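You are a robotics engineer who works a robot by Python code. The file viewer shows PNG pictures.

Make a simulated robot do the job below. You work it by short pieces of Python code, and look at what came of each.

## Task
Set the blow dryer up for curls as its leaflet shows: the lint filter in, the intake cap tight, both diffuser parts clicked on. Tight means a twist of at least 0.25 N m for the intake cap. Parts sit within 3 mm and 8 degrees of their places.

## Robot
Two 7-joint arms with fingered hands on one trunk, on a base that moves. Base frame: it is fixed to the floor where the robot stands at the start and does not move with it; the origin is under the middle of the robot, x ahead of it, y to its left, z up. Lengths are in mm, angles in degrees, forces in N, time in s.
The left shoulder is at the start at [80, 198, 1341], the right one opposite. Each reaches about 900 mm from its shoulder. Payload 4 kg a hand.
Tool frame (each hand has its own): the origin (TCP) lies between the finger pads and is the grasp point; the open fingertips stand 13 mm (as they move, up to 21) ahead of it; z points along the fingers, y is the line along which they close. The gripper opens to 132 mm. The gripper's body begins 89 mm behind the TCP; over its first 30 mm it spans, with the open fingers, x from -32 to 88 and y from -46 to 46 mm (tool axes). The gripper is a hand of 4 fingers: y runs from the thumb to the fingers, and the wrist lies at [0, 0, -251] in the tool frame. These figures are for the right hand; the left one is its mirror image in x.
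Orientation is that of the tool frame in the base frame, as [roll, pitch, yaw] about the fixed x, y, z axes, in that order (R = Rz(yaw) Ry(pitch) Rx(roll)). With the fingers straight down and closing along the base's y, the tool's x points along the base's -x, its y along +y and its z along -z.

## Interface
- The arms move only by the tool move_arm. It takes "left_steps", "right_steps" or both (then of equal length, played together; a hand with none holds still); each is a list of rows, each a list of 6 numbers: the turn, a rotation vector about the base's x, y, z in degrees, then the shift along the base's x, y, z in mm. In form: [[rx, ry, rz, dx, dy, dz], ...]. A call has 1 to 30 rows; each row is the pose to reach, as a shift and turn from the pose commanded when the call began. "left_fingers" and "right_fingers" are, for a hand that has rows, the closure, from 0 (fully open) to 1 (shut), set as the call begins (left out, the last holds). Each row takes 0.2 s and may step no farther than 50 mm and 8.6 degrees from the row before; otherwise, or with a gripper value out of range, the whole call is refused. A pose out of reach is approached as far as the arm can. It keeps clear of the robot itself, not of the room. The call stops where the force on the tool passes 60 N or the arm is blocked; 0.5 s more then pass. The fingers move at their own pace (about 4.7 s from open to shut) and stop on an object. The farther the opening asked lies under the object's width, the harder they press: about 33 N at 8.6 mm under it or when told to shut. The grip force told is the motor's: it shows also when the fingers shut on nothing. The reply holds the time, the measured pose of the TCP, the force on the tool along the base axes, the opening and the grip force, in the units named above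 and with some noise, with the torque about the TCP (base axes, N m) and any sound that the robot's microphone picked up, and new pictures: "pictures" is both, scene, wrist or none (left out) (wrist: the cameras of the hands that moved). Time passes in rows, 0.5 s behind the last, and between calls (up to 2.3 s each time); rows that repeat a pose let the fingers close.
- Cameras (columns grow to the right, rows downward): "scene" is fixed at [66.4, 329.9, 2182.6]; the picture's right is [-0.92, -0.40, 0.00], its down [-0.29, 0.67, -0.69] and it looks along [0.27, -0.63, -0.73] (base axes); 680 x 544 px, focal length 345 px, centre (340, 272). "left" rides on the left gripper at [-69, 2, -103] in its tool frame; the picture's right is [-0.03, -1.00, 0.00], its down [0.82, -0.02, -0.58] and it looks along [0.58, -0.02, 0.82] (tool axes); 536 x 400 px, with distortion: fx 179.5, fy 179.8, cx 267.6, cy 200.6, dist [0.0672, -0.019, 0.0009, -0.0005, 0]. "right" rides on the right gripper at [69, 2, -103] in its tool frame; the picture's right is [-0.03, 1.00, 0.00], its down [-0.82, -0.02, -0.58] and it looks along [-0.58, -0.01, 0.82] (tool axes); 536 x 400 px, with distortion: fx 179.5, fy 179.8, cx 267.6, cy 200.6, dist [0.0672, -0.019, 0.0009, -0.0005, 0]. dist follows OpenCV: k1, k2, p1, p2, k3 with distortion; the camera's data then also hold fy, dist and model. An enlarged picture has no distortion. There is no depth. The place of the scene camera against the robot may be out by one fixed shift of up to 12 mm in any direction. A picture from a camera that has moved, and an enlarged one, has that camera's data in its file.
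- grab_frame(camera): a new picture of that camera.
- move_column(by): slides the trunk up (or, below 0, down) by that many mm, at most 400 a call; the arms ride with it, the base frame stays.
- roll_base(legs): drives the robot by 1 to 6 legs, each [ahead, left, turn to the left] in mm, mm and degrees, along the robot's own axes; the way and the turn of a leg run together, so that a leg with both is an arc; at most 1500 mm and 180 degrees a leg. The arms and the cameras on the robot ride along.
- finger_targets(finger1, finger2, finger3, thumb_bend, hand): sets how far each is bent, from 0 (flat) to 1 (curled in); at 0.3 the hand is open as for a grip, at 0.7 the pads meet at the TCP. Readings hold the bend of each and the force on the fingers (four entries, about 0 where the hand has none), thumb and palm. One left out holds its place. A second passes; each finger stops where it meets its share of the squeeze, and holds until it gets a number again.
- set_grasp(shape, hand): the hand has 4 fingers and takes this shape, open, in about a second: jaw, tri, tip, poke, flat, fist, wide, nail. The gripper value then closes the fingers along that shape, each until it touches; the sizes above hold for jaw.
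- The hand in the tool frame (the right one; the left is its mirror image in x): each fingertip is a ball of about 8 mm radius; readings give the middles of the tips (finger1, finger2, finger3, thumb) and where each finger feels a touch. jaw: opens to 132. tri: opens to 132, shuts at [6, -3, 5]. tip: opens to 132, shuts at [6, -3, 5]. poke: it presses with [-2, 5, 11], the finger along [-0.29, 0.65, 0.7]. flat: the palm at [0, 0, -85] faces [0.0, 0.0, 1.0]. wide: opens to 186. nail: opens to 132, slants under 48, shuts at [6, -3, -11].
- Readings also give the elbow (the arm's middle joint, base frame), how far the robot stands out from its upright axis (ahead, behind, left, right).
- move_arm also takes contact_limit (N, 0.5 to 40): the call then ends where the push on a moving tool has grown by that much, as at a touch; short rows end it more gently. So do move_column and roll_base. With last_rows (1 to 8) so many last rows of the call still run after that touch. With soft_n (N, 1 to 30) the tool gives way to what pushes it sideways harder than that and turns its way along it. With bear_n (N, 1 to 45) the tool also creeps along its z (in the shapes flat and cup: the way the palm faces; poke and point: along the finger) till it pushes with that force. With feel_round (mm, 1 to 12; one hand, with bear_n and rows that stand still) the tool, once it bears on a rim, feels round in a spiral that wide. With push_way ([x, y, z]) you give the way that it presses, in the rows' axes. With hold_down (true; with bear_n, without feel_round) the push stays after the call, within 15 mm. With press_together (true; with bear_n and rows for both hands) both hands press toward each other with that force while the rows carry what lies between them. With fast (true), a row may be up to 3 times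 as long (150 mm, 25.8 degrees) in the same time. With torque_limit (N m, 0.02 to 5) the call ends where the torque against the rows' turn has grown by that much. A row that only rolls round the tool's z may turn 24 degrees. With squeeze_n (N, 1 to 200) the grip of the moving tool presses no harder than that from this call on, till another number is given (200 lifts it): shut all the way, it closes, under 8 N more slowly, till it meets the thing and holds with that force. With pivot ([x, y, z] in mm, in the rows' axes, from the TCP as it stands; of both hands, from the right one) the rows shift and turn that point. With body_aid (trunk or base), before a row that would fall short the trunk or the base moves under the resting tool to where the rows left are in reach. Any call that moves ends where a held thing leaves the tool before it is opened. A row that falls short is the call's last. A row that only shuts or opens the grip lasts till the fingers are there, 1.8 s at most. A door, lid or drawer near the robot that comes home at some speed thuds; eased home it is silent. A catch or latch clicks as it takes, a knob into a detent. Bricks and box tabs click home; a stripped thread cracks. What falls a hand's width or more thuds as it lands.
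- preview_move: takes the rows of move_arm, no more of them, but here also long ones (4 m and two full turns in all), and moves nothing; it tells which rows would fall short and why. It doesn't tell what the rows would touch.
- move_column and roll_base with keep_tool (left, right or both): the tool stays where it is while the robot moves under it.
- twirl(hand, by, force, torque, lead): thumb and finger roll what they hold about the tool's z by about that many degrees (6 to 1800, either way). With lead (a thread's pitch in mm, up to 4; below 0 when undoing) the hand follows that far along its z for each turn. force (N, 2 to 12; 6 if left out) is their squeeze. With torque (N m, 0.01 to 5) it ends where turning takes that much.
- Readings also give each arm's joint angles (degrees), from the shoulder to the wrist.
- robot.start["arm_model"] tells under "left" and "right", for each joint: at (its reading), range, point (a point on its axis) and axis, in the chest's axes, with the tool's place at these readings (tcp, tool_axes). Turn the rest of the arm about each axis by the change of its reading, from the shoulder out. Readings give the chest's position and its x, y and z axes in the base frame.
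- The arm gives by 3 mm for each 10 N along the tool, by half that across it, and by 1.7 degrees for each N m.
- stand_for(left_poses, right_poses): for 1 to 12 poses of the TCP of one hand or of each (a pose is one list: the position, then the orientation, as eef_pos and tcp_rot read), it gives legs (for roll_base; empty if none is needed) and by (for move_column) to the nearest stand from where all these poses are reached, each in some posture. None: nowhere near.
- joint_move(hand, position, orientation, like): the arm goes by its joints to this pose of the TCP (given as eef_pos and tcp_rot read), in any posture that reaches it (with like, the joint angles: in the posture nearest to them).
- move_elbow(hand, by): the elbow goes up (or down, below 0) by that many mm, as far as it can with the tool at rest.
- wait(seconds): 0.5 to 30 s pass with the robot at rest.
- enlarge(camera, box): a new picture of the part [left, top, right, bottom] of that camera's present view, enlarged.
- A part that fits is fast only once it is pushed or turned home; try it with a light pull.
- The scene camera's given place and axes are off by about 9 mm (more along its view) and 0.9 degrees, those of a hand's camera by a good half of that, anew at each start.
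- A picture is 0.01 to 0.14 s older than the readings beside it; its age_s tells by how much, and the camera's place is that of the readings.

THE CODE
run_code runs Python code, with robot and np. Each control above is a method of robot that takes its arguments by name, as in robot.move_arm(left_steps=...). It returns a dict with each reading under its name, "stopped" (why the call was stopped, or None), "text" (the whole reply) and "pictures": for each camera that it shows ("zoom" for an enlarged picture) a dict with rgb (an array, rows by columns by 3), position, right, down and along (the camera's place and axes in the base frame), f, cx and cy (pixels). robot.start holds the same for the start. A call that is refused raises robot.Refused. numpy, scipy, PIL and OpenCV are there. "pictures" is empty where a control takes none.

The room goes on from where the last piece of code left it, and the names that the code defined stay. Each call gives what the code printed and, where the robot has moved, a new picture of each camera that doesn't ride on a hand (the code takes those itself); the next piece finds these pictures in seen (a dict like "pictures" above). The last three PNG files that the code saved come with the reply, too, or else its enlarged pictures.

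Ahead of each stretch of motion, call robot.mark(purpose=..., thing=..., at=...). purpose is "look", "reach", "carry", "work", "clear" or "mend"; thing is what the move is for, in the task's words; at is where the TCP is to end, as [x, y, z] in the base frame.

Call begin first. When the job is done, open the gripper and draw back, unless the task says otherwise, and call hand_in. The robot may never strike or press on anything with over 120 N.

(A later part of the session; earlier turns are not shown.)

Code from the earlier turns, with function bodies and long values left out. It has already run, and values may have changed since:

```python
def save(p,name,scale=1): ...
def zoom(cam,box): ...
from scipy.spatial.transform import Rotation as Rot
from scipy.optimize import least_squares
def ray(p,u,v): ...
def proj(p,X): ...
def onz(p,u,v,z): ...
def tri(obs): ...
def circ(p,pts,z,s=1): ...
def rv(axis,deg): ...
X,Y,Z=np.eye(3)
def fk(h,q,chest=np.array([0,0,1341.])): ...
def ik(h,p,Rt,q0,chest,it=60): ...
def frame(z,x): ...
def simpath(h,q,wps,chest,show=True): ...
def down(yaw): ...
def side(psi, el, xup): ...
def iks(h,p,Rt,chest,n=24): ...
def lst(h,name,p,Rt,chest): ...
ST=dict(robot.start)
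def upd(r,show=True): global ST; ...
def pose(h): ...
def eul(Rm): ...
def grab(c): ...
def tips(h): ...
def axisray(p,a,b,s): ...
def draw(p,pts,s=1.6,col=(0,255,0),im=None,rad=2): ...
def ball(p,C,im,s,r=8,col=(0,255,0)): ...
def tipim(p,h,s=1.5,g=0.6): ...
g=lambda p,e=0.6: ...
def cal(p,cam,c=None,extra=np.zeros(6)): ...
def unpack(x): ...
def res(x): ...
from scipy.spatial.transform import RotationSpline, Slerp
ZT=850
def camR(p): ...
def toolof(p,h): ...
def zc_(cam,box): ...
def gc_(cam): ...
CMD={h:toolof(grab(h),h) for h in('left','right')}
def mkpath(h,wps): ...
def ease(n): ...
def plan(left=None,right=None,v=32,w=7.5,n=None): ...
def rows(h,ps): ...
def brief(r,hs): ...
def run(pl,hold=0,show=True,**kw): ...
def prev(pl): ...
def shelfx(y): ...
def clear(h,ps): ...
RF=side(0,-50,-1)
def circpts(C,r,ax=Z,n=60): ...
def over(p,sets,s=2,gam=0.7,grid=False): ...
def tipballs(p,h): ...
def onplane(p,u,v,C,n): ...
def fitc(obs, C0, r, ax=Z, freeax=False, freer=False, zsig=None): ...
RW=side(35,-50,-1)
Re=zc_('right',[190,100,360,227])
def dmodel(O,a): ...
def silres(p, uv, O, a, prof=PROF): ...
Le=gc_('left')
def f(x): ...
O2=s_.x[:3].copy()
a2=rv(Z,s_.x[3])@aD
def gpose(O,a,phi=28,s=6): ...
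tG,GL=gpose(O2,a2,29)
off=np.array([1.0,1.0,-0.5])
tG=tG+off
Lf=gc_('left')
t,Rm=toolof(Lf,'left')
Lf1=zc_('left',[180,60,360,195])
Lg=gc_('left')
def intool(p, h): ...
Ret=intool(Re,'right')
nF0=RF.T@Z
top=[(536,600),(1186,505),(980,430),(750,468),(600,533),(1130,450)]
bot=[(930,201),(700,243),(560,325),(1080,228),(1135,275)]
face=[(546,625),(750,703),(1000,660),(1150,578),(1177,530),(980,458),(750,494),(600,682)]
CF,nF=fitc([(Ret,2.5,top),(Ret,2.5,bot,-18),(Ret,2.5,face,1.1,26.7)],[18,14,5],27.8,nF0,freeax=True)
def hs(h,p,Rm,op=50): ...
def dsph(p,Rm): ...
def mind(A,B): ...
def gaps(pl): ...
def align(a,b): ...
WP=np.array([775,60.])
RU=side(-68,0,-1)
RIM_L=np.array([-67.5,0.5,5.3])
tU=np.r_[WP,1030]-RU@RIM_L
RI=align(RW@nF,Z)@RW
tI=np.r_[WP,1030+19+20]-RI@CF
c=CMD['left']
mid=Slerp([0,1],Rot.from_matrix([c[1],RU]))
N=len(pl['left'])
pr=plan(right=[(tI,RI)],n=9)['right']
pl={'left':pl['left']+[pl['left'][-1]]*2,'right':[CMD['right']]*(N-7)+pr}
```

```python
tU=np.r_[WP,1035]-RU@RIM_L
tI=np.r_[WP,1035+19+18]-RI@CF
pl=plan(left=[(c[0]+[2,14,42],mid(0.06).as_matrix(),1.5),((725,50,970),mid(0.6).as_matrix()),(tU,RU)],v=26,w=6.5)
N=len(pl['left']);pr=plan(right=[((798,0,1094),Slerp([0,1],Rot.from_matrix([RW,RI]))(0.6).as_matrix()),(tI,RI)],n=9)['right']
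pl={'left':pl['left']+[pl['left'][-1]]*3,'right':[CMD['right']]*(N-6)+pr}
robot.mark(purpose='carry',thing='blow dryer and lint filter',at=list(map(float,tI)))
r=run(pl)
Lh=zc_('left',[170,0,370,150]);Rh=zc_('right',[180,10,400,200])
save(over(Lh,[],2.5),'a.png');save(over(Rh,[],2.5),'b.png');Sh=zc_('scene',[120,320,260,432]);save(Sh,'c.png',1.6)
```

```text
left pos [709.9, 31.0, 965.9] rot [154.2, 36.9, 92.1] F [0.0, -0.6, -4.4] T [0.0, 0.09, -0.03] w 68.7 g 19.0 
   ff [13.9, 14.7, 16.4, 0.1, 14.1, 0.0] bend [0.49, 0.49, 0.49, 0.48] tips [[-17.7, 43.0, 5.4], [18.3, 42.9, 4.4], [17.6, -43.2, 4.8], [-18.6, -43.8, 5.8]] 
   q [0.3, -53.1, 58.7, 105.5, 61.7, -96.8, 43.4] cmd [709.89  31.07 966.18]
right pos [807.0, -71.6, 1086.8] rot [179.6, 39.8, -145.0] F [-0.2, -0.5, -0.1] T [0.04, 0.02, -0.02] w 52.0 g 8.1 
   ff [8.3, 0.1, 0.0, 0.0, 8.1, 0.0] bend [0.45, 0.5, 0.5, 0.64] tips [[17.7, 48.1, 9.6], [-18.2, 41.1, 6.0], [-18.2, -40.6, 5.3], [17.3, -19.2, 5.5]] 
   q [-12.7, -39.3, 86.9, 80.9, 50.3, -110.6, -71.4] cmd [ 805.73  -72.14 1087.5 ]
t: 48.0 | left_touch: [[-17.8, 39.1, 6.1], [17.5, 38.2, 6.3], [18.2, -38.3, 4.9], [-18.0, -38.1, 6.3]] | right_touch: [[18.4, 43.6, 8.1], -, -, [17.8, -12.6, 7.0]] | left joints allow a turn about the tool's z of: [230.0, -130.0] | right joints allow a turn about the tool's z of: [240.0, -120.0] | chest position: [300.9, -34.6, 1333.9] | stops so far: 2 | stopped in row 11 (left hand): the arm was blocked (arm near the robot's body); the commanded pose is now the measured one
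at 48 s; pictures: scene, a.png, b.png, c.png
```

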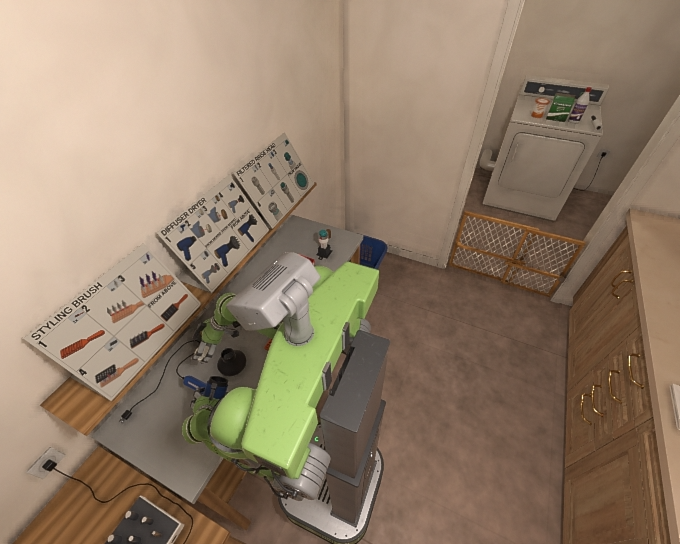

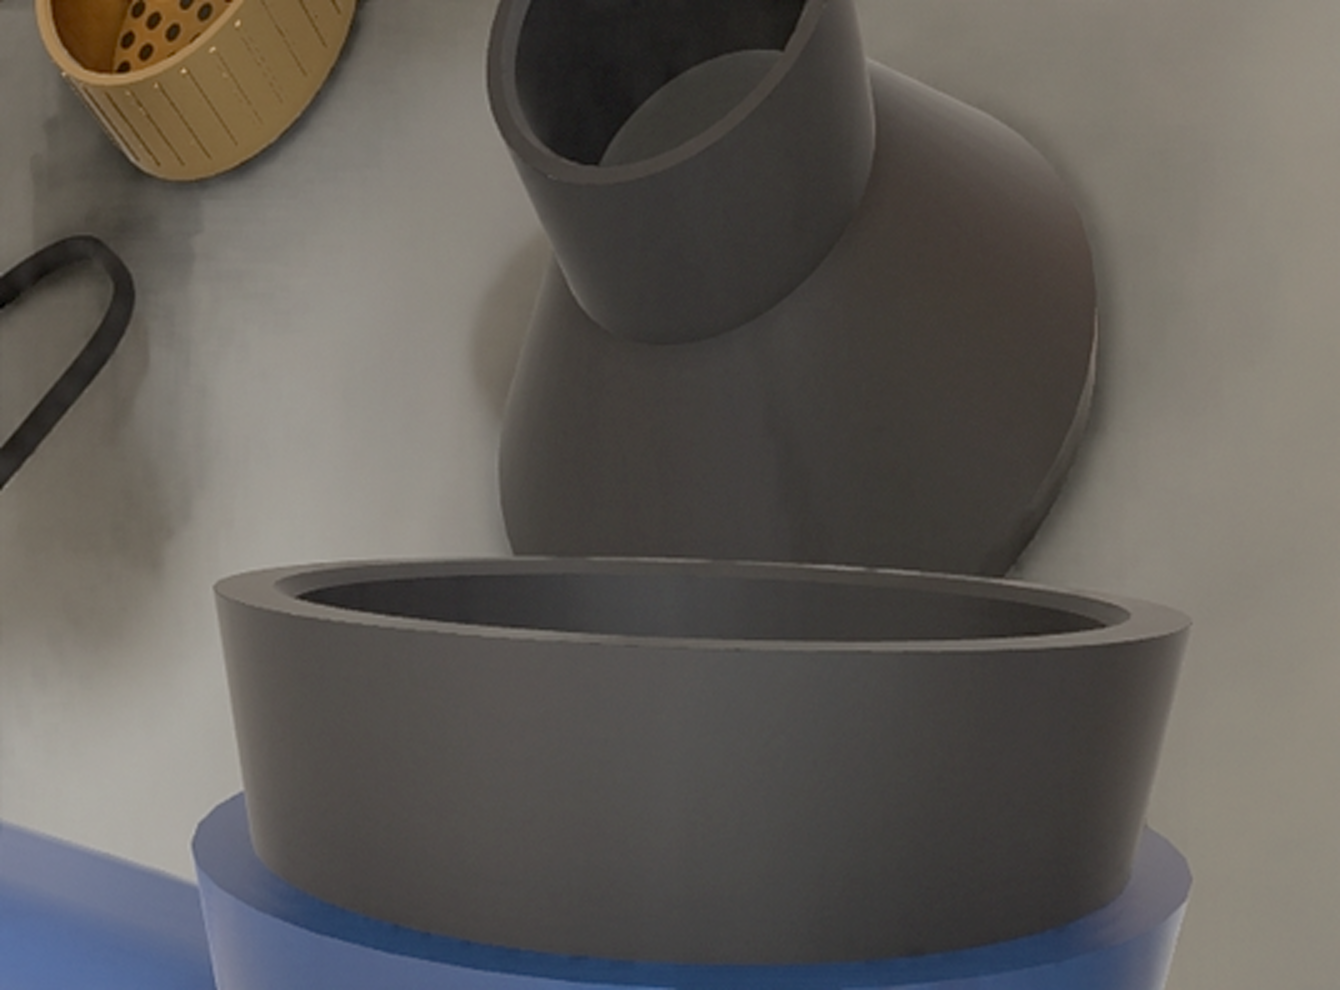

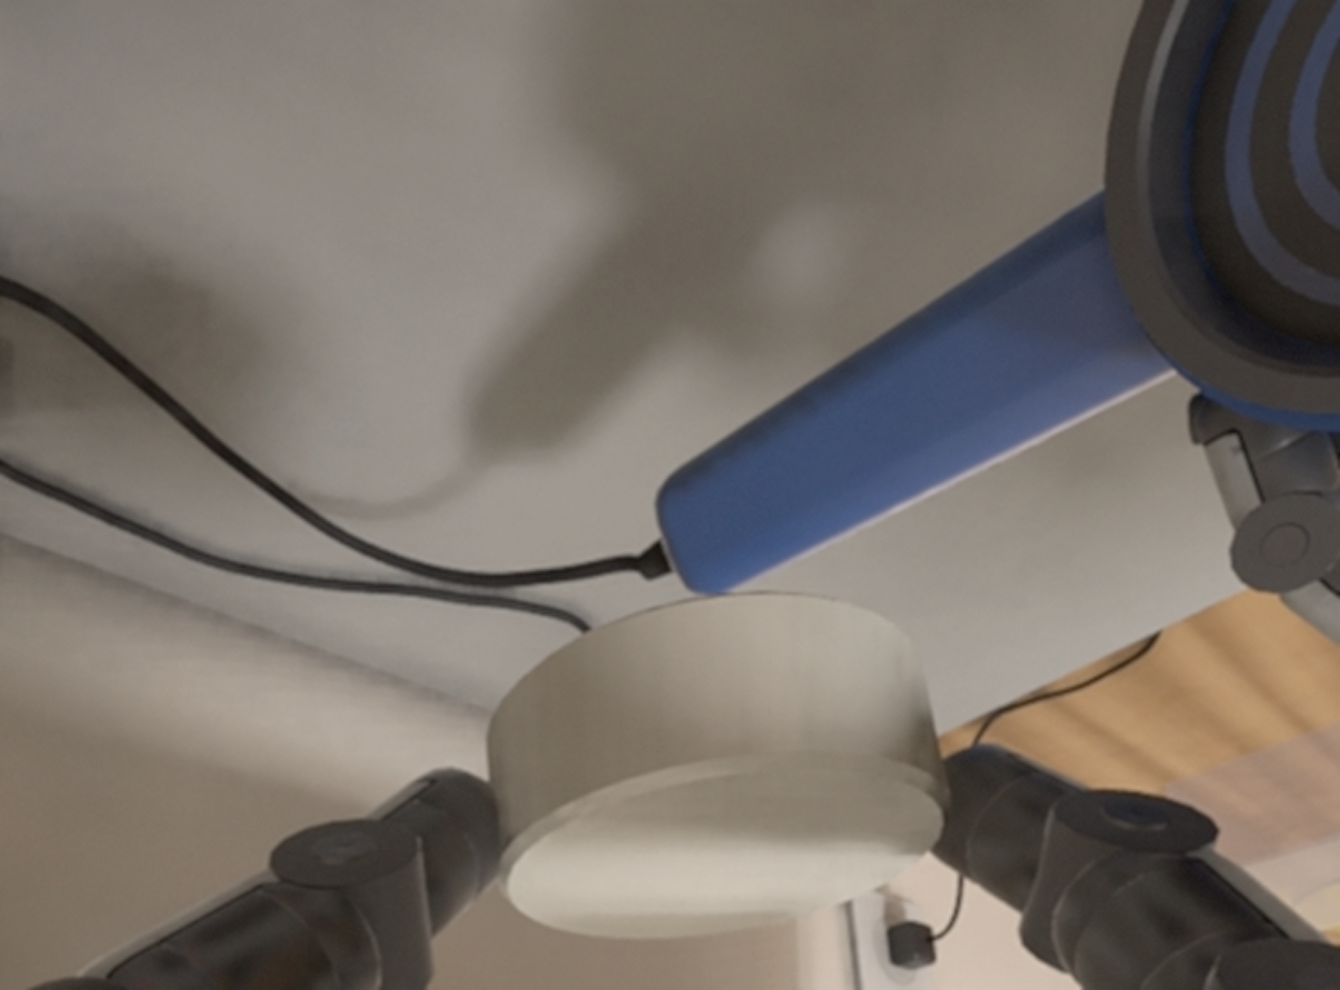

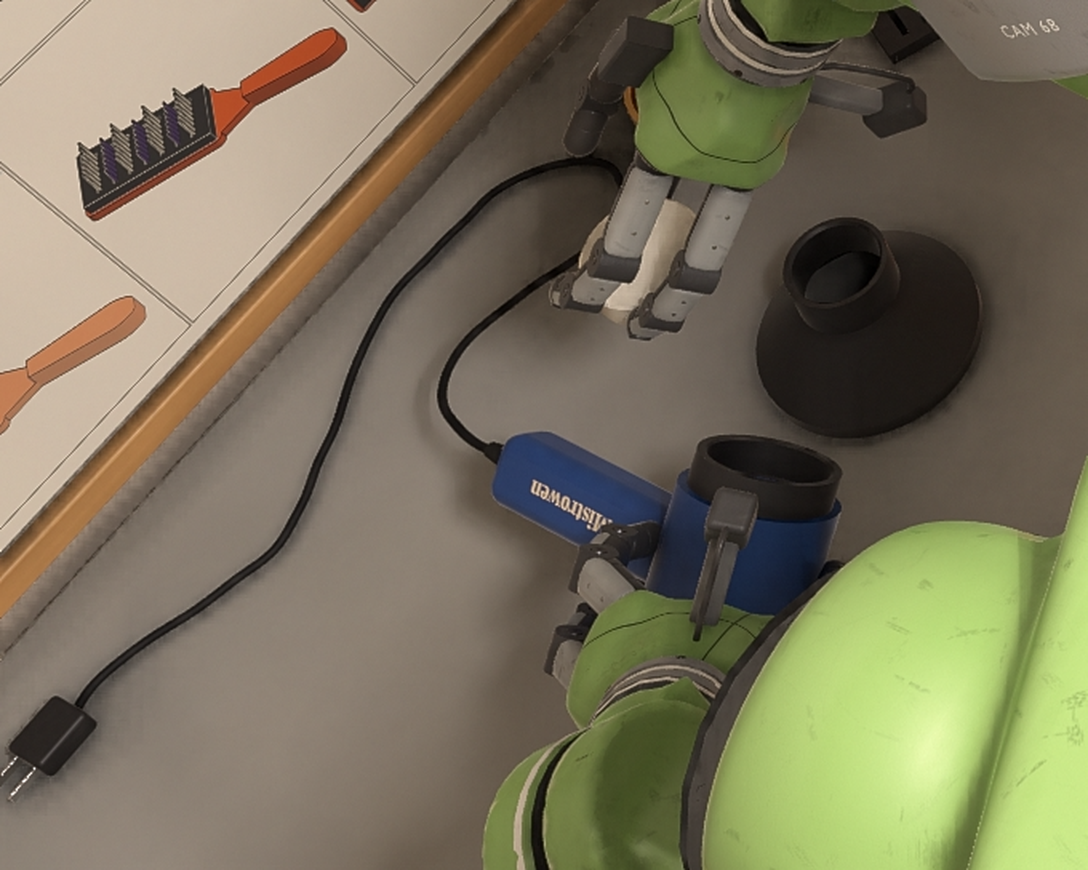

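```python
t,Rm=CMD['right']
for a in [(628,18),(672,27),(640,88),(600,65),(583,138),(565,140),(585,157)]:
    print(a,Rm.T@(onplane(Sh,a[0]/1.6,a[1]/1.6,t,Rm[:,1])-t))
Lht=intool(Lh,'left')
rim=[(214,590),(1192,622),(620,556),(850,651),(400,622),(1000,577)];blue=[(192,845),(1193,884),(300,922),(1100,945),(470,970)];neck=[(740,963),(400,930),(1040,930)]
RIM_L,nL=fitc([(Lht,2.5,rim),(Lht,2.5,blue,-16,38.2),(Lht,2.5,neck,-16)],RIM_L,33.8,-X,freeax=True)
RU=align(RU@nL,Z)@RU
tU=np.r_[WP,1035]-RU@RIM_L
c=CMD['left'];mid=Slerp([0,1],Rot.from_matrix([c[1],RU]))
pl=plan(left=[((750,45,966),mid(0.25).as_matrix()),(tU,RU)],v=26,w=6.5)
N=len(pl['left']);pr=plan(right=[((798,0,1094),Slerp([0,1],Rot.from_matrix([RW,RI]))(0.6).as_matrix()),(tI,RI)],n=9)['right']
pl={'left':pl['left']+[pl['left'][-1]]*3,'right':[CMD['right']]*(N-6)+pr}
print(gaps(pl));prev(pl)
```

```text
(628, 18) [ -53.45   -0.   -137.28]
(672, 27) [ -34.52   -0.   -137.94]
(640, 88) [-29.09   0.   -92.21]
(600, 65) [ -50.88   -0.   -102.04]
(583, 138) [-36.47   0.   -48.83]
(565, 140) [-42.87  -0.   -44.83]
(585, 157) [-30.06   0.   -35.39]
C [-64.9    0.05   6.72] axis [-1.0, -0.001, 0.002] r 33.80 rms 0.25
[(72, 53, 38), (73, 49, 35), (79, 45, 31), (92, 45, 26), (103, 46, 22), (103, 49, 18), (100, 49, 16), (95, 46, 15), (88, 41, 14), (80, 32, 15), (75, 25, 15), (72, 20, 16), (72, 18, 16), (63, 18, 16), (57, 19, 16)]
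every row is in reach
left fingertips at the last pose, as now bent (base frame): [[814.0, 78.0, 987.0], [814.0, 78.0, 951.0], [734.0, 45.0, 951.0], [734.0, 46.0, 987.0]]
right fingertips at the last pose, as now bent (base frame): [[757.0, 89.0, 1067.0], [783.0, 96.0, 1093.0], [830.0, 29.0, 1087.0], [795.0, 33.0, 1064.0]]
at 48 s; pictures: scene
```

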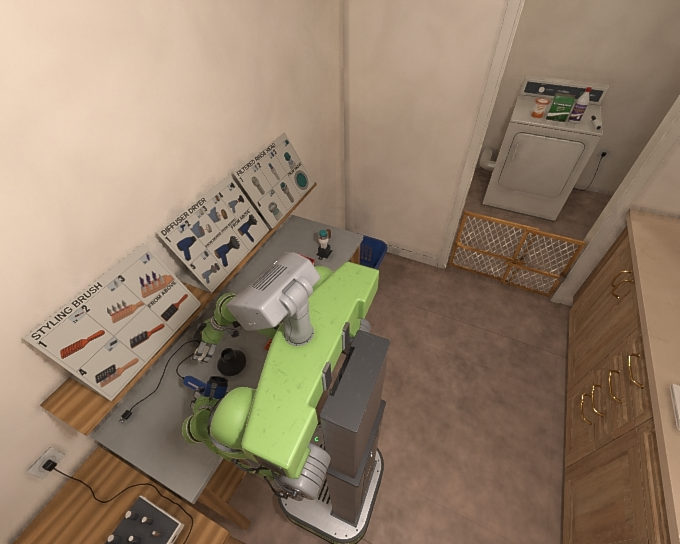

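```python
robot.mark(purpose='carry',thing='blow dryer and lint filter',at=list(map(float,tI)))
r=run(pl)
Lh=zc_('left',[170,0,370,150]);Rh=zc_('right',[200,40,400,200])
save(over(Lh,[],2.5),'a.png');save(over(Rh,[],2.5),'b.png');Sh=zc_('scene',[140,340,230,412]);save(Sh,'c.png',1.6)
```

```text
left pos [723.2, 36.4, 965.6] rot [154.5, 41.0, 91.7] F [0.2, 1.4, -4.7] T [-0.03, 0.1, 0.01] w 68.7 g 18.7 
   ff [14.0, 14.6, 16.3, 0.0, 14.2, 0.1] bend [0.49, 0.49, 0.49, 0.48] tips [[-17.7, 43.0, 5.4], [18.3, 42.9, 4.4], [17.6, -43.2, 4.8], [-18.6, -43.8, 5.8]] 
   q [4.8, -48.9, 57.9, 102.1, 69.0, -99.6, 42.1] cmd [724.32  35.91 966.16]
right pos [806.0, -73.1, 1086.6] rot [179.6, 39.8, -145.0] F [0.6, -0.2, -1.1] T [-0.03, 0.01, -0.03] w 52.0 g 8.3 
   ff [8.2, 0.0, 0.0, 0.1, 8.2, 0.1] bend [0.45, 0.5, 0.5, 0.64] tips [[17.7, 48.1, 9.6], [-18.2, 41.1, 6.0], [-18.2, -40.6, 5.3], [17.3, -19.2, 5.5]] 
   q [-12.7, -40.3, 88.8, 79.8, 50.2, -110.4, -71.6] cmd [ 805.49  -72.27 1087.24]
t: 49.5 | left_touch: [[-18.9, 38.0, 5.8], [18.3, 37.7, 6.2], [18.1, -37.8, 5.0], [-17.9, -38.2, 6.1]] | right_touch: [[19.0, 44.0, 8.0], -, -, [18.4, -12.3, 7.1]] | left joints allow a turn about the tool's z of: [220.0, -140.0] | right joints allow a turn about the tool's z of: [240.0, -130.0] | chest position: [299.2, -34.6, 1330.9] | stops so far: 3 | stopped in row 4 (left hand): the arm was blocked (arm near the robot's body); the commanded pose is now the measured one
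at 50 s; pictures: scene, a.png, b.png, c.png
```

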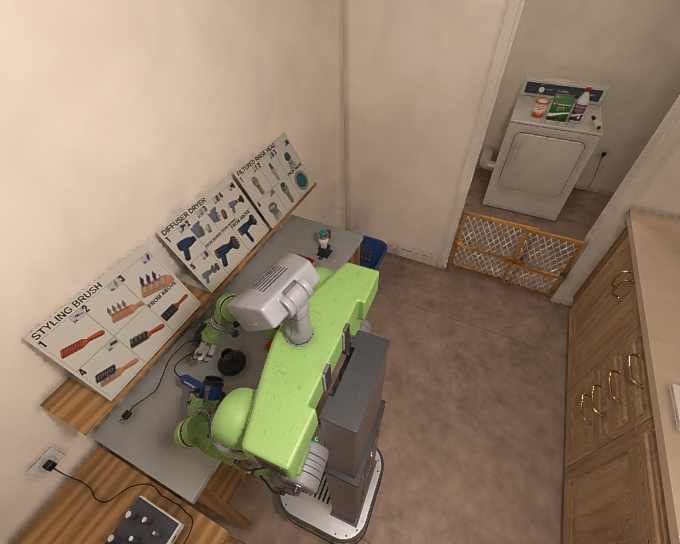

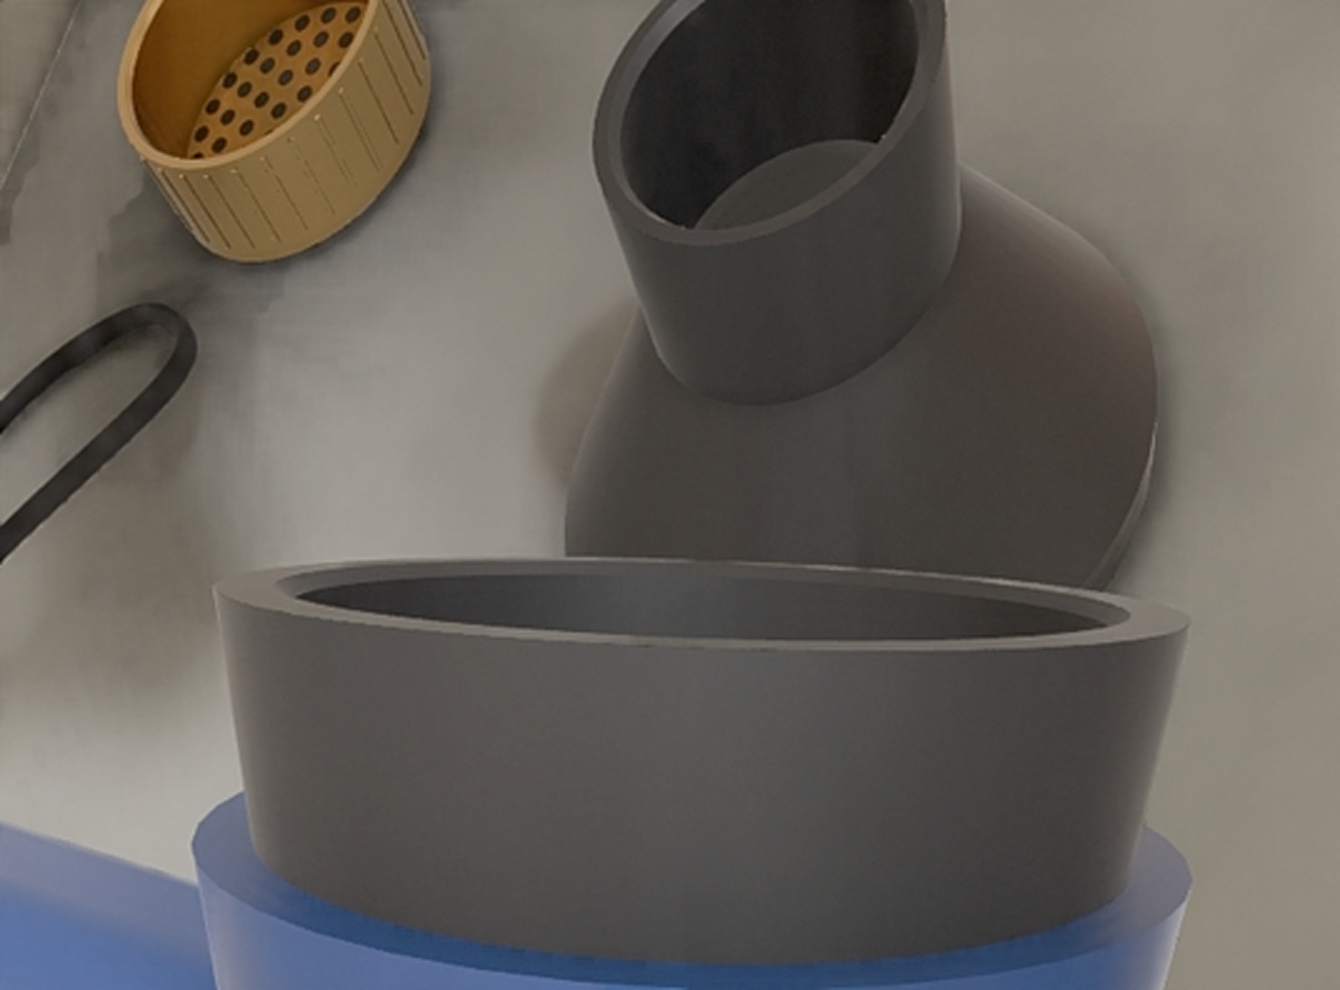

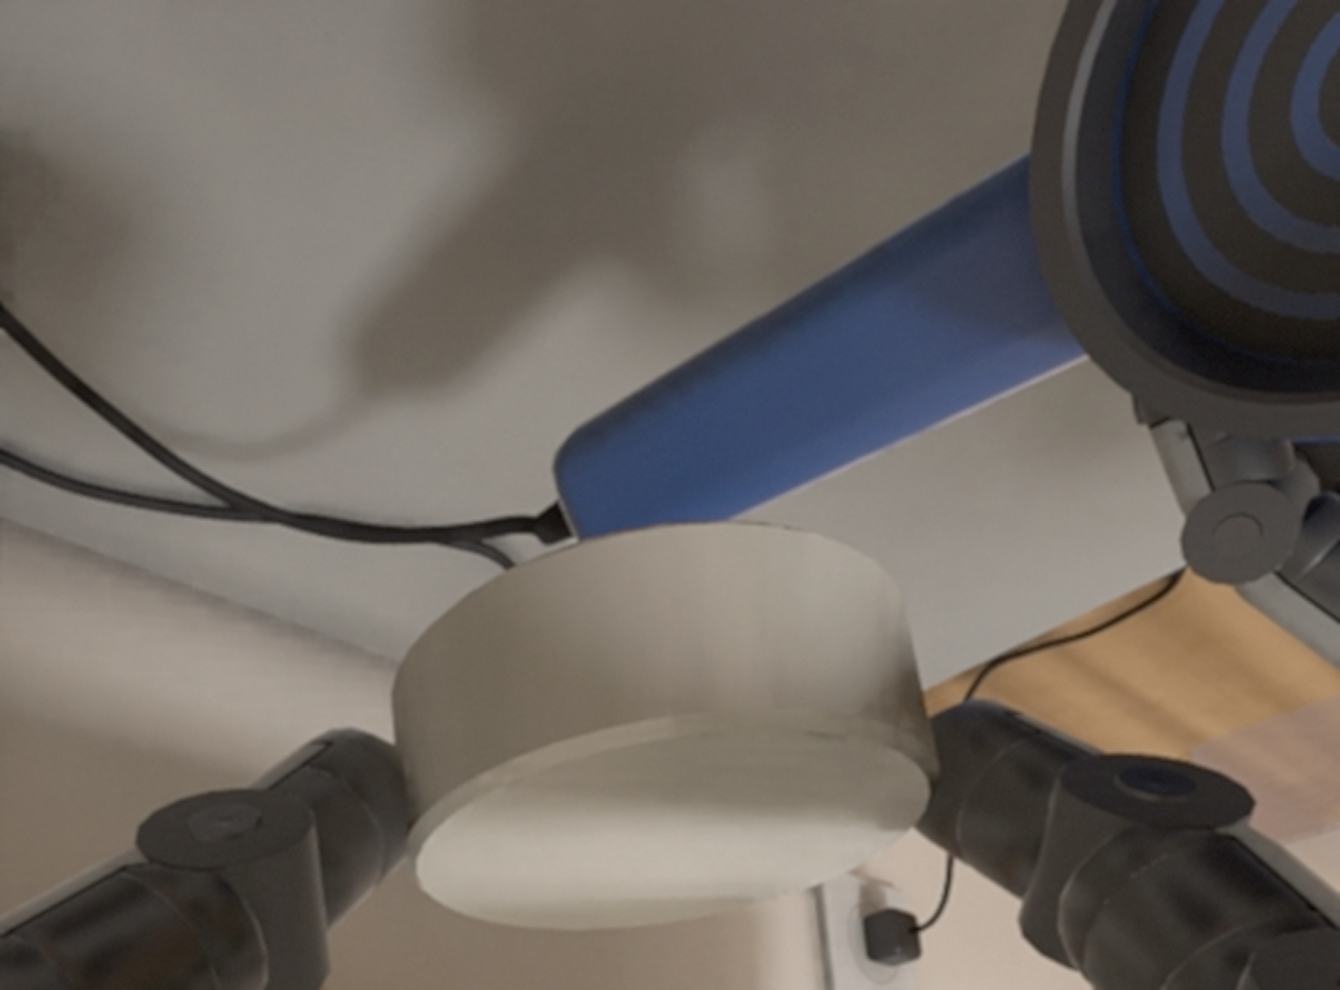

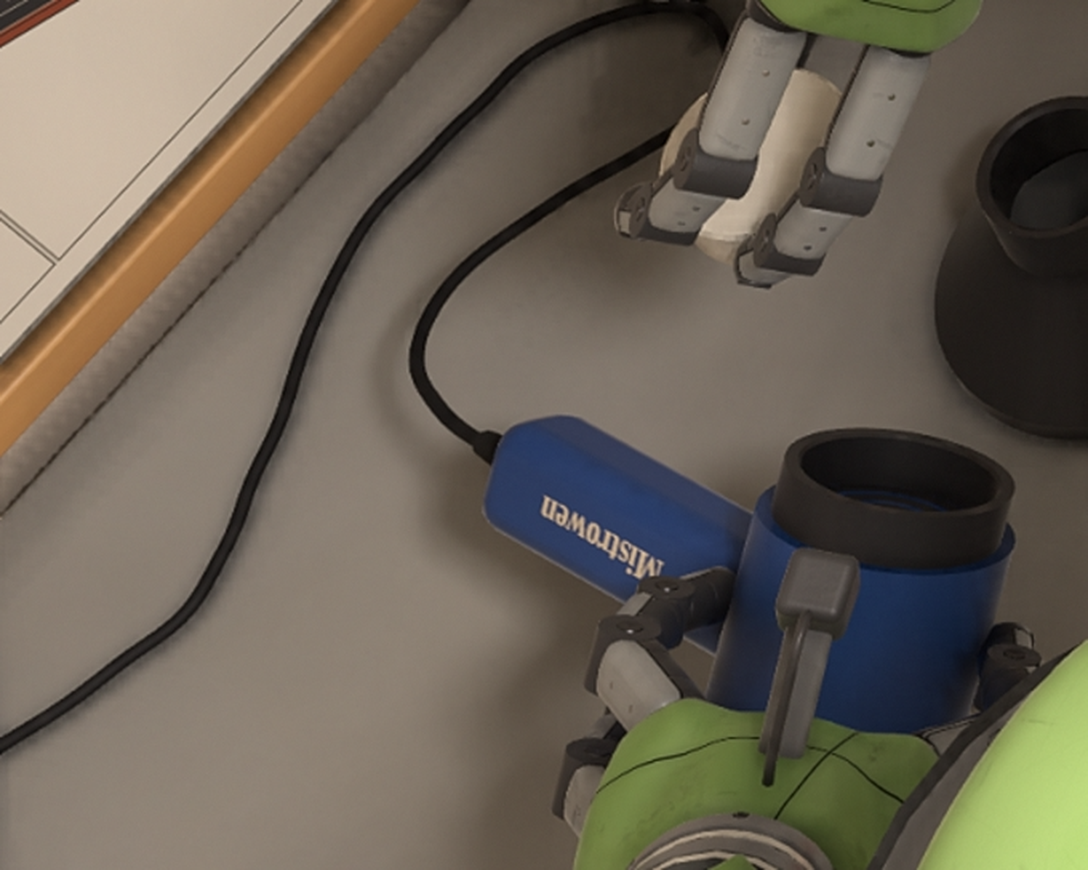

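```python
WP=np.array([785,50.])
RU=rv(Z,4)@RU
tU=np.r_[WP,1035]-RU@RIM_L;tI=np.r_[WP,1035+19+18]-RI@CF
c=CMD['left'];mid=Slerp([0,1],Rot.from_matrix([c[1],RU]))
pl=plan(left=[((772,38,958),mid(0.04).as_matrix()),(tU,RU)],v=20,w=5.5)
N=len(pl['left']);pr=plan(right=[((803,-5,1094),Slerp([0,1],Rot.from_matrix([RW,RI]))(0.6).as_matrix()),(tI,RI)],n=9)['right']
pl={'left':pl['left']+[pl['left'][-1]]*3,'right':[CMD['right']]*(N-6)+pr}
def simq(h,ps):
    q=np.array(ST[h+'_joint angles'],float);ch=np.array(ST['chest position']);o=[]
    for p,Rm in ps:
        q,e=ik(h,p,Rm,q,ch);j3=fk(h,q,ch)[2][2]-ch;o.append(np.r_[q,e,np.hypot(j3[0]+100,abs(j3[1])-100)])
    return np.array(o).round()
print(gaps(pl),clear('right',pl['right']));print(simq('left',pl['left'])[::2])
robot.mark(purpose='carry',thing='blow dryer and lint filter',at=list(map(float,tI)))
r=run(pl)
Lh=zc_('left',[170,0,370,150]);Rh=zc_('right',[200,40,400,200])
save(over(Lh,[],2.5),'a.png');save(over(Rh,[],2.5),'b.png');Sh=zc_('scene',[140,340,230,412]);save(Sh,'c.png',1.6)
```

```text
[(70, 48, 34), (66, 46, 32), (61, 47, 28), (61, 48, 25), (64, 49, 24), (67, 49, 22), (72, 49, 20), (78, 49, 18), (85, 49, 16), (93, 49, 15), (100, 49, 13), (98, 50, 12), (95, 49, 11), (90, 45, 11), (83, 39, 12), (77, 31, 13), (74, 25, 15), (72, 21, 16), (71, 19, 16), (61, 19, 16), (56, 19, 16)] shelf 27 table 201
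[[   5.  -47.   58.  100.   69. -100.   42.    0.  104.]
 [   5.  -40.   58.   93.   70.  -99.   42.    0.  113.]
 [   7.  -38.   57.   90.   73.  -99.   41.    0.  115.]
 [   9.  -37.   56.   88.   78.  -99.   39.    0.  114.]
 [  12.  -35.   54.   86.   85.  -99.   36.    0.  114.]
 [  16.  -34.   52.   82.   93.  -99.   34.    0.  115.]
 [  19.  -31.   50.   77.  103. -101.   31.    0.  119.]
 [  21.  -28.   47.   72.  114. -102.   29.    0.  126.]
 [  22.  -26.   44.   68.  121. -104.   28.    0.  132.]
 [  22.  -25.   44.   67.  123. -104.   28.    0.  133.]
 [  22.  -25.   44.   67.  123. -104.   28.    0.  133.]]
left pos [782.4, 56.4, 968.0] rot [22.2, 89.9, -41.4] F [0.1, 0.8, -4.4] T [0.03, 0.1, 0.0] w 68.7 g 18.4 
   ff [14.4, 15.5, 16.0, 0.0, 13.9, 0.1] bend [0.49, 0.49, 0.49, 0.48] tips [[-17.7, 43.0, 5.4], [18.3, 42.9, 4.4], [17.6, -43.2, 4.8], [-18.6, -43.8, 5.8]] 
   q [22.3, -27.9, 48.7, 63.2, 123.2, -103.9, 26.4] cmd [782.    55.89 970.09]
right pos [802.9, 43.4, 1083.0] rot [173.4, 40.7, -148.9] F [-0.5, -0.7, -0.3] T [0.02, -0.03, 0.0] w 52.0 g 7.9 
   ff [8.2, 0.0, 0.0, 0.0, 8.3, 0.0] bend [0.45, 0.5, 0.5, 0.64] tips [[17.7, 48.1, 9.6], [-18.2, 41.1, 6.0], [-18.2, -40.6, 5.3], [17.3, -19.2, 5.5]] 
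   q [-29.3, -26.8, 80.3, 75.6, 41.9, -107.2, -57.4] cmd [ 800.98   42.83 1083.  ]
t: 54.3 | left_touch: [[-18.3, 37.9, 6.0], [18.4, 38.0, 7.2], [17.6, -38.0, 4.8], [-17.5, -37.7, 6.3]] | right_touch: [[19.1, 43.7, 8.2], -, -, [17.4, -13.5, 6.7]] | left joints allow a turn about the tool's z of: [200.0, -150.0] | right joints allow a turn about the tool's z of: [230.0, -120.0] | chest position: [300.2, -35.5, 1328.6] | stops so far: 3
at 54 s; pictures: scene, a.png, b.png, c.png
```

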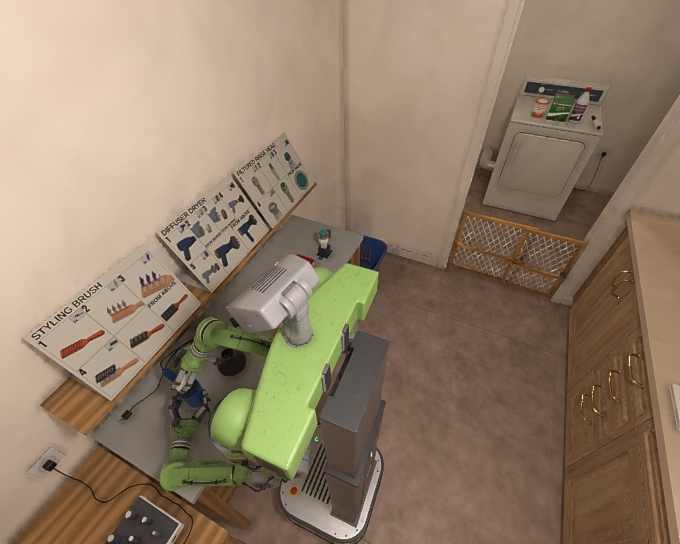

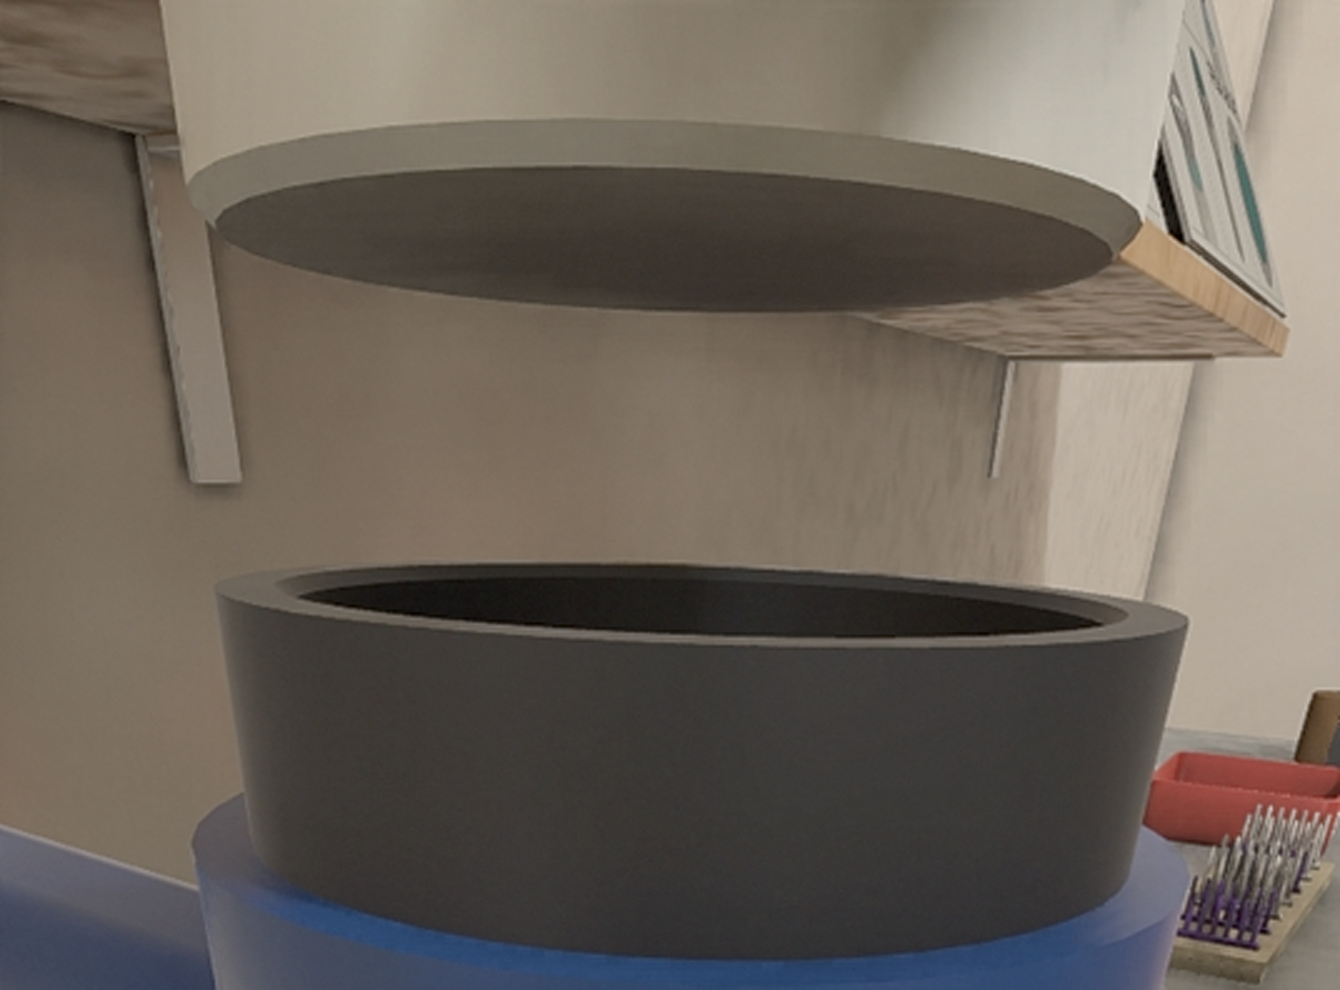

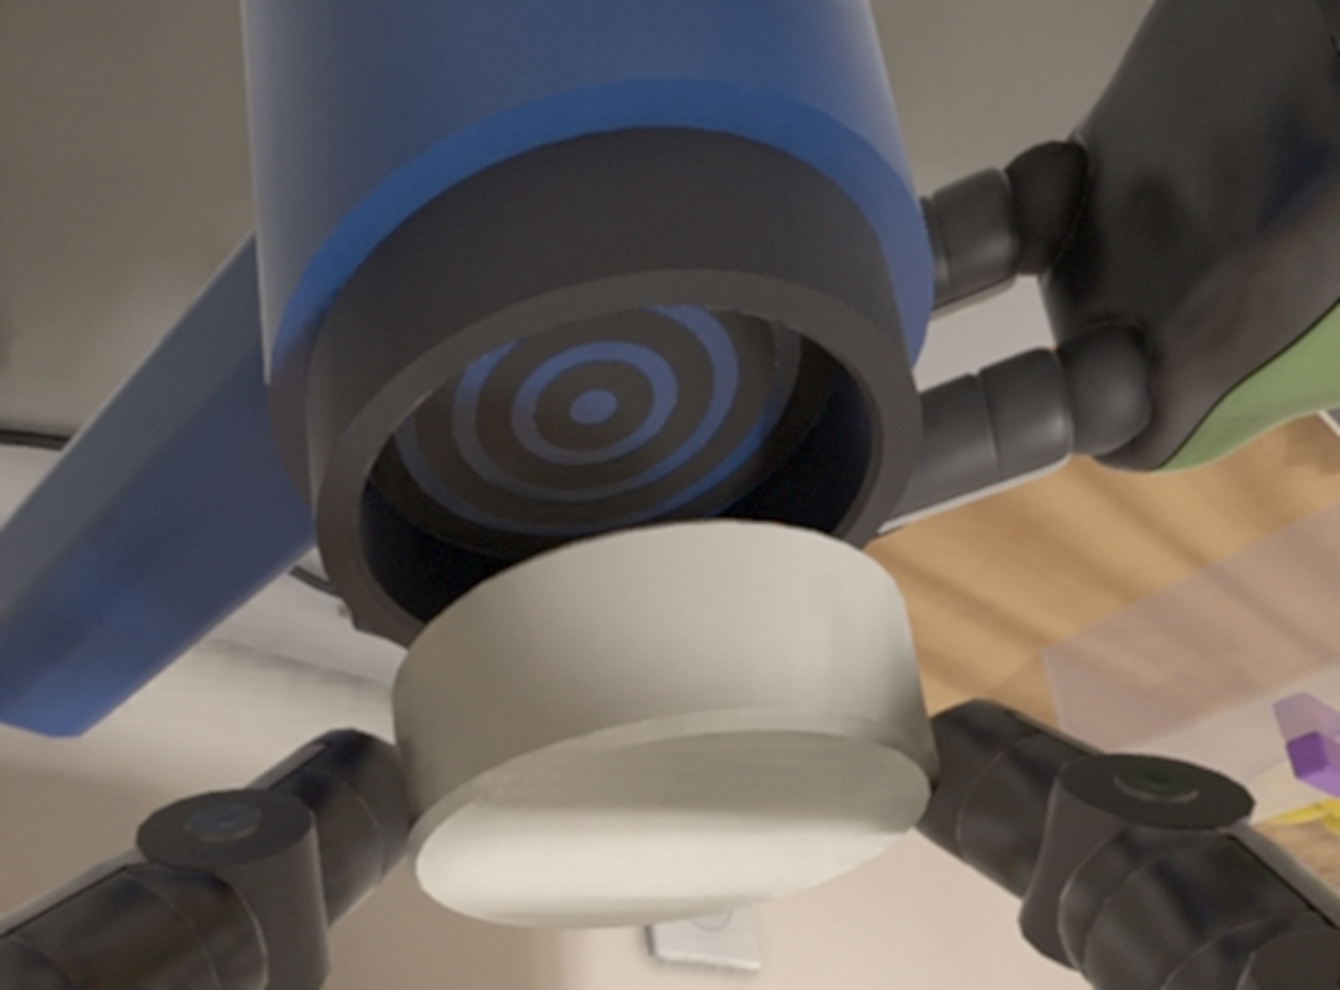

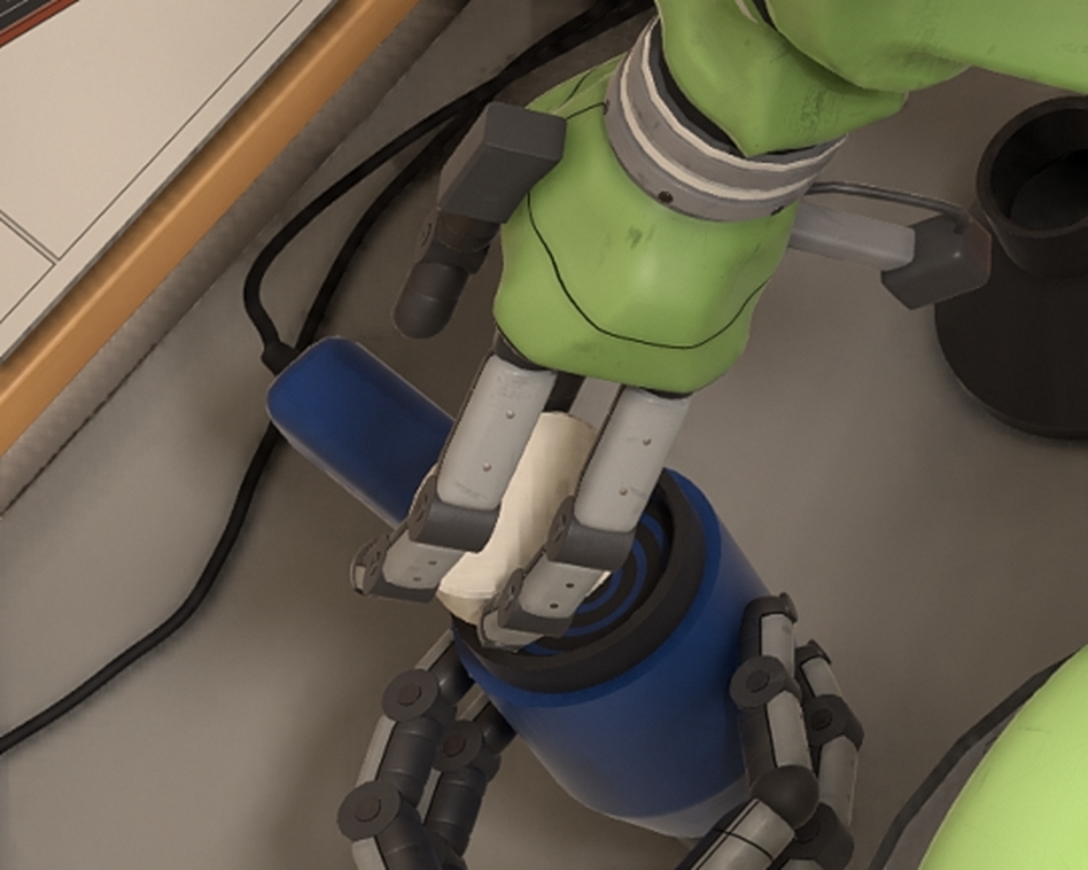

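```python
rimL=[(216,590),(1188,622),(620,563),(850,648),(400,620),(1000,582)];blueL=[(193,845),(1188,884),(300,920),(1100,943),(470,968)];neckL=[(740,960),(400,928),(1040,928)]
A1_,n1=fitc([(Lh,2.5,rimL),(Lh,2.5,blueL,-16,38.2),(Lh,2.5,neckL,-16)],np.r_[WP,1035],33.8,Z,freeax=True)
chL=[(186,186),(1143,218),(580,118),(350,133),(900,139),(1050,171)];btL=[(215,224),(1114,256),(600,166),(700,311),(400,287),(950,302),(350,179),(900,187)]
B1_,m1=fitc([(Lh,2.5,chL,1.6),(Lh,2.5,btL,0,26.2)],np.r_[WP,1053],27.8,Z,freeax=True)
rimR=[(314,515),(920,420),(690,269),(450,337),(850,315),(360,412),(900,498),(345,605)];neckR=[(665,127),(450,188),(820,172)];blueR=[(665,78),(400,172),(850,137),(271,380),(933,280)]
A2_,n2=fitc([(Rh,2.5,rimR),(Rh,2.5,blueR,-16,38.2),(Rh,2.5,neckR,-16)],np.r_[WP,1035],33.8,Z,freeax=True)
topR=[(407,835),(937,770),(760,707),(560,741),(470,780)];botR=[(720,520),(520,561),(430,623),(860,551)];faceR=[(417,866),(580,927),(800,891),(928,790),(760,730),(560,766)]
B2_,m2=fitc([(Rh,2.5,topR,19.6),(Rh,2.5,botR,1.6),(Rh,2.5,faceR,20.7,26.7)],np.r_[WP,1053],27.8,Z,freeax=True)
def lat(p,A):
    d=A-p['position'];u=np.cross(Z,d);return u/np.linalg.norm(u)
print(A1_-B1_,A2_-B2_)
u1,u2=lat(Lh,A1_),lat(Rh,A2_)
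dxy=np.linalg.solve([u1[:2],u2[:2]],[(A1_-B1_)@u1,(A2_-B2_)@u2]);print(dxy)
```

```text
C [ 786.58   49.92 1033.37] axis [-0.0, -0.009, 1.0] r 33.80 rms 0.26
C [ 787.07   55.81 1051.23] axis [-0.002, -0.01, 1.0] r 27.80 rms 0.38
C [ 785.58   52.86 1032.79] axis [-0.001, -0.023, 1.0] r 33.80 rms 0.26
C [ 784.77   52.53 1052.56] axis [0.005, -0.012, 1.0] r 27.80 rms 0.30
[ -0.49  -5.88 -17.86] [  0.82   0.33 -19.77]
[-1.96 -2.61]
at 54 s; pictures: none, as the robot has not moved
```

```python
def cres(p,s,uv,C,n,r):
    P2=proj(p,circpts(C,r,n,720));k=np.linalg.norm(C-p['position'])/p['f'];o=[]
    for u,v in uv:
        a=np.array([u,v])/s;i=np.argmin(np.linalg.norm(P2-a,axis=1));t=P2[(i+1)%720]-P2[i-1];t/=np.linalg.norm(t);e=a-P2[i]
        o.append((t[0]*e[1]-t[1]*e[0])*k)
    return o
def shift(p,d): q=dict(p);q['position']=p['position']+d;return q
def nz(a,b): n=np.array([a/57.3,b/57.3,1]);return n/np.linalg.norm(n)
def f(x):
    A,B,d,nA,nB,rf,ch,hh,rb=x[:3],x[3:6],x[6:9],nz(*x[9:11]),nz(*x[11:13]),x[13],x[14],x[15],x[16];R_=shift(Rh,d)
    return np.array(cres(Lh,2.5,rimL,A,nA,33.8)+cres(Lh,2.5,neckL,A-16*nA,nA,33.8)+cres(Lh,2.5,blueL,A-16*nA,nA,rb)+cres(R_,2.5,rimR,A,nA,33.8)+cres(R_,2.5,neckR,A-16*nA,nA,33.8)+cres(R_,2.5,blueR,A-16*nA,nA,rb)
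     +cres(Lh,2.5,chL,B+ch*nB,nB,rf)+cres(Lh,2.5,btL,B,nB,rf-ch)+cres(R_,2.5,botR,B+ch*nB,nB,rf)+cres(R_,2.5,topR,B+hh*nB,nB,rf)+cres(R_,2.5,faceR,B+(hh+1.1)*nB,nB,rf-1.1))
s_=least_squares(f,np.r_[A1_,B1_,0,0,0,0,0,0,0,28,1.6,19.6,38.2]);x=s_.x;print(x,np.sqrt(np.mean(s_.fun**2)),x[:3]-x[3:6]);print(s_.fun)
```

```text
[ 786.3    50.77 1033.52  788.22   53.28 1051.56    0.98   -1.86    0.71    0.15   -0.65    0.09   -0.88   28.48    1.29   20.14   37.84] 0.22700554350430624 [ -1.92  -2.51 -18.04]
[-0.26  0.01 -0.05  0.39 -0.26 -0.03  0.01  0.37 -0.06 -0.23 -0.1  -0.39 -0.09  0.39  0.14  0.06  0.1  -0.06 -0.65 -0.01  0.12  0.12  0.03 -0.13
  0.08  0.51 -0.06 -0.36 -0.12  0.43 -0.14 -0.02 -0.15  0.12 -0.13  0.12 -0.    0.07 -0.04  0.07  0.07  0.22  0.13  0.02  0.15  0.38 -0.11  0.02
  0.22 -0.08  0.3   0.25  0.16 -0.34 -0.21  0.19 -0.1  -0.29 -0.51]
at 54 s; pictures: none, as the robot has not moved
```

```python
c=CMD['right'];tgt=c[0]+[-1.9,-2.5,-17.2]
robot.mark(purpose='carry',thing='lint filter',at=list(map(float,tgt)))
r=run(plan(right=[(c[0]+[-1.9,-2.5,-10],None),(tgt,None)],v=6))
Li=zc_('left',[170,0,370,150]);Ri=zc_('right',[200,40,400,200])
save(over(Li,[],2.5),'a.png');save(over(Ri,[],2.5),'b.png')
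```

```text
right pos [801.1, 40.8, 1063.9] rot [173.4, 40.7, -148.9] F [-0.4, -0.2, -0.5] T [0.0, -0.02, -0.03] w 52.0 g 8.6 
   ff [8.2, 0.0, 0.0, 0.0, 8.3, 0.1] bend [0.45, 0.5, 0.5, 0.64] tips [[17.7, 48.1, 9.6], [-18.2, 41.1, 6.0], [-18.2, -40.6, 5.3], [17.3, -19.2, 5.5]] 
   q [-29.0, -28.4, 78.1, 77.2, 40.7, -104.3, -59.4] cmd [ 799.08   40.33 1065.8 ]
t: 55.6 | left_touch: [[-18.0, 37.8, 6.4], [17.1, 38.5, 6.4], [17.4, -37.5, 5.4], [-16.6, -38.4, 5.9]] | right_touch: [[18.7, 42.9, 7.7], -, -, [17.4, -13.1, 6.6]] | right joints allow a turn about the tool's z of: [230.0, -120.0] | chest position: [300.2, -35.5, 1328.6] | stops so far: 3
at 56 s; pictures: scene, a.png, b.png
```

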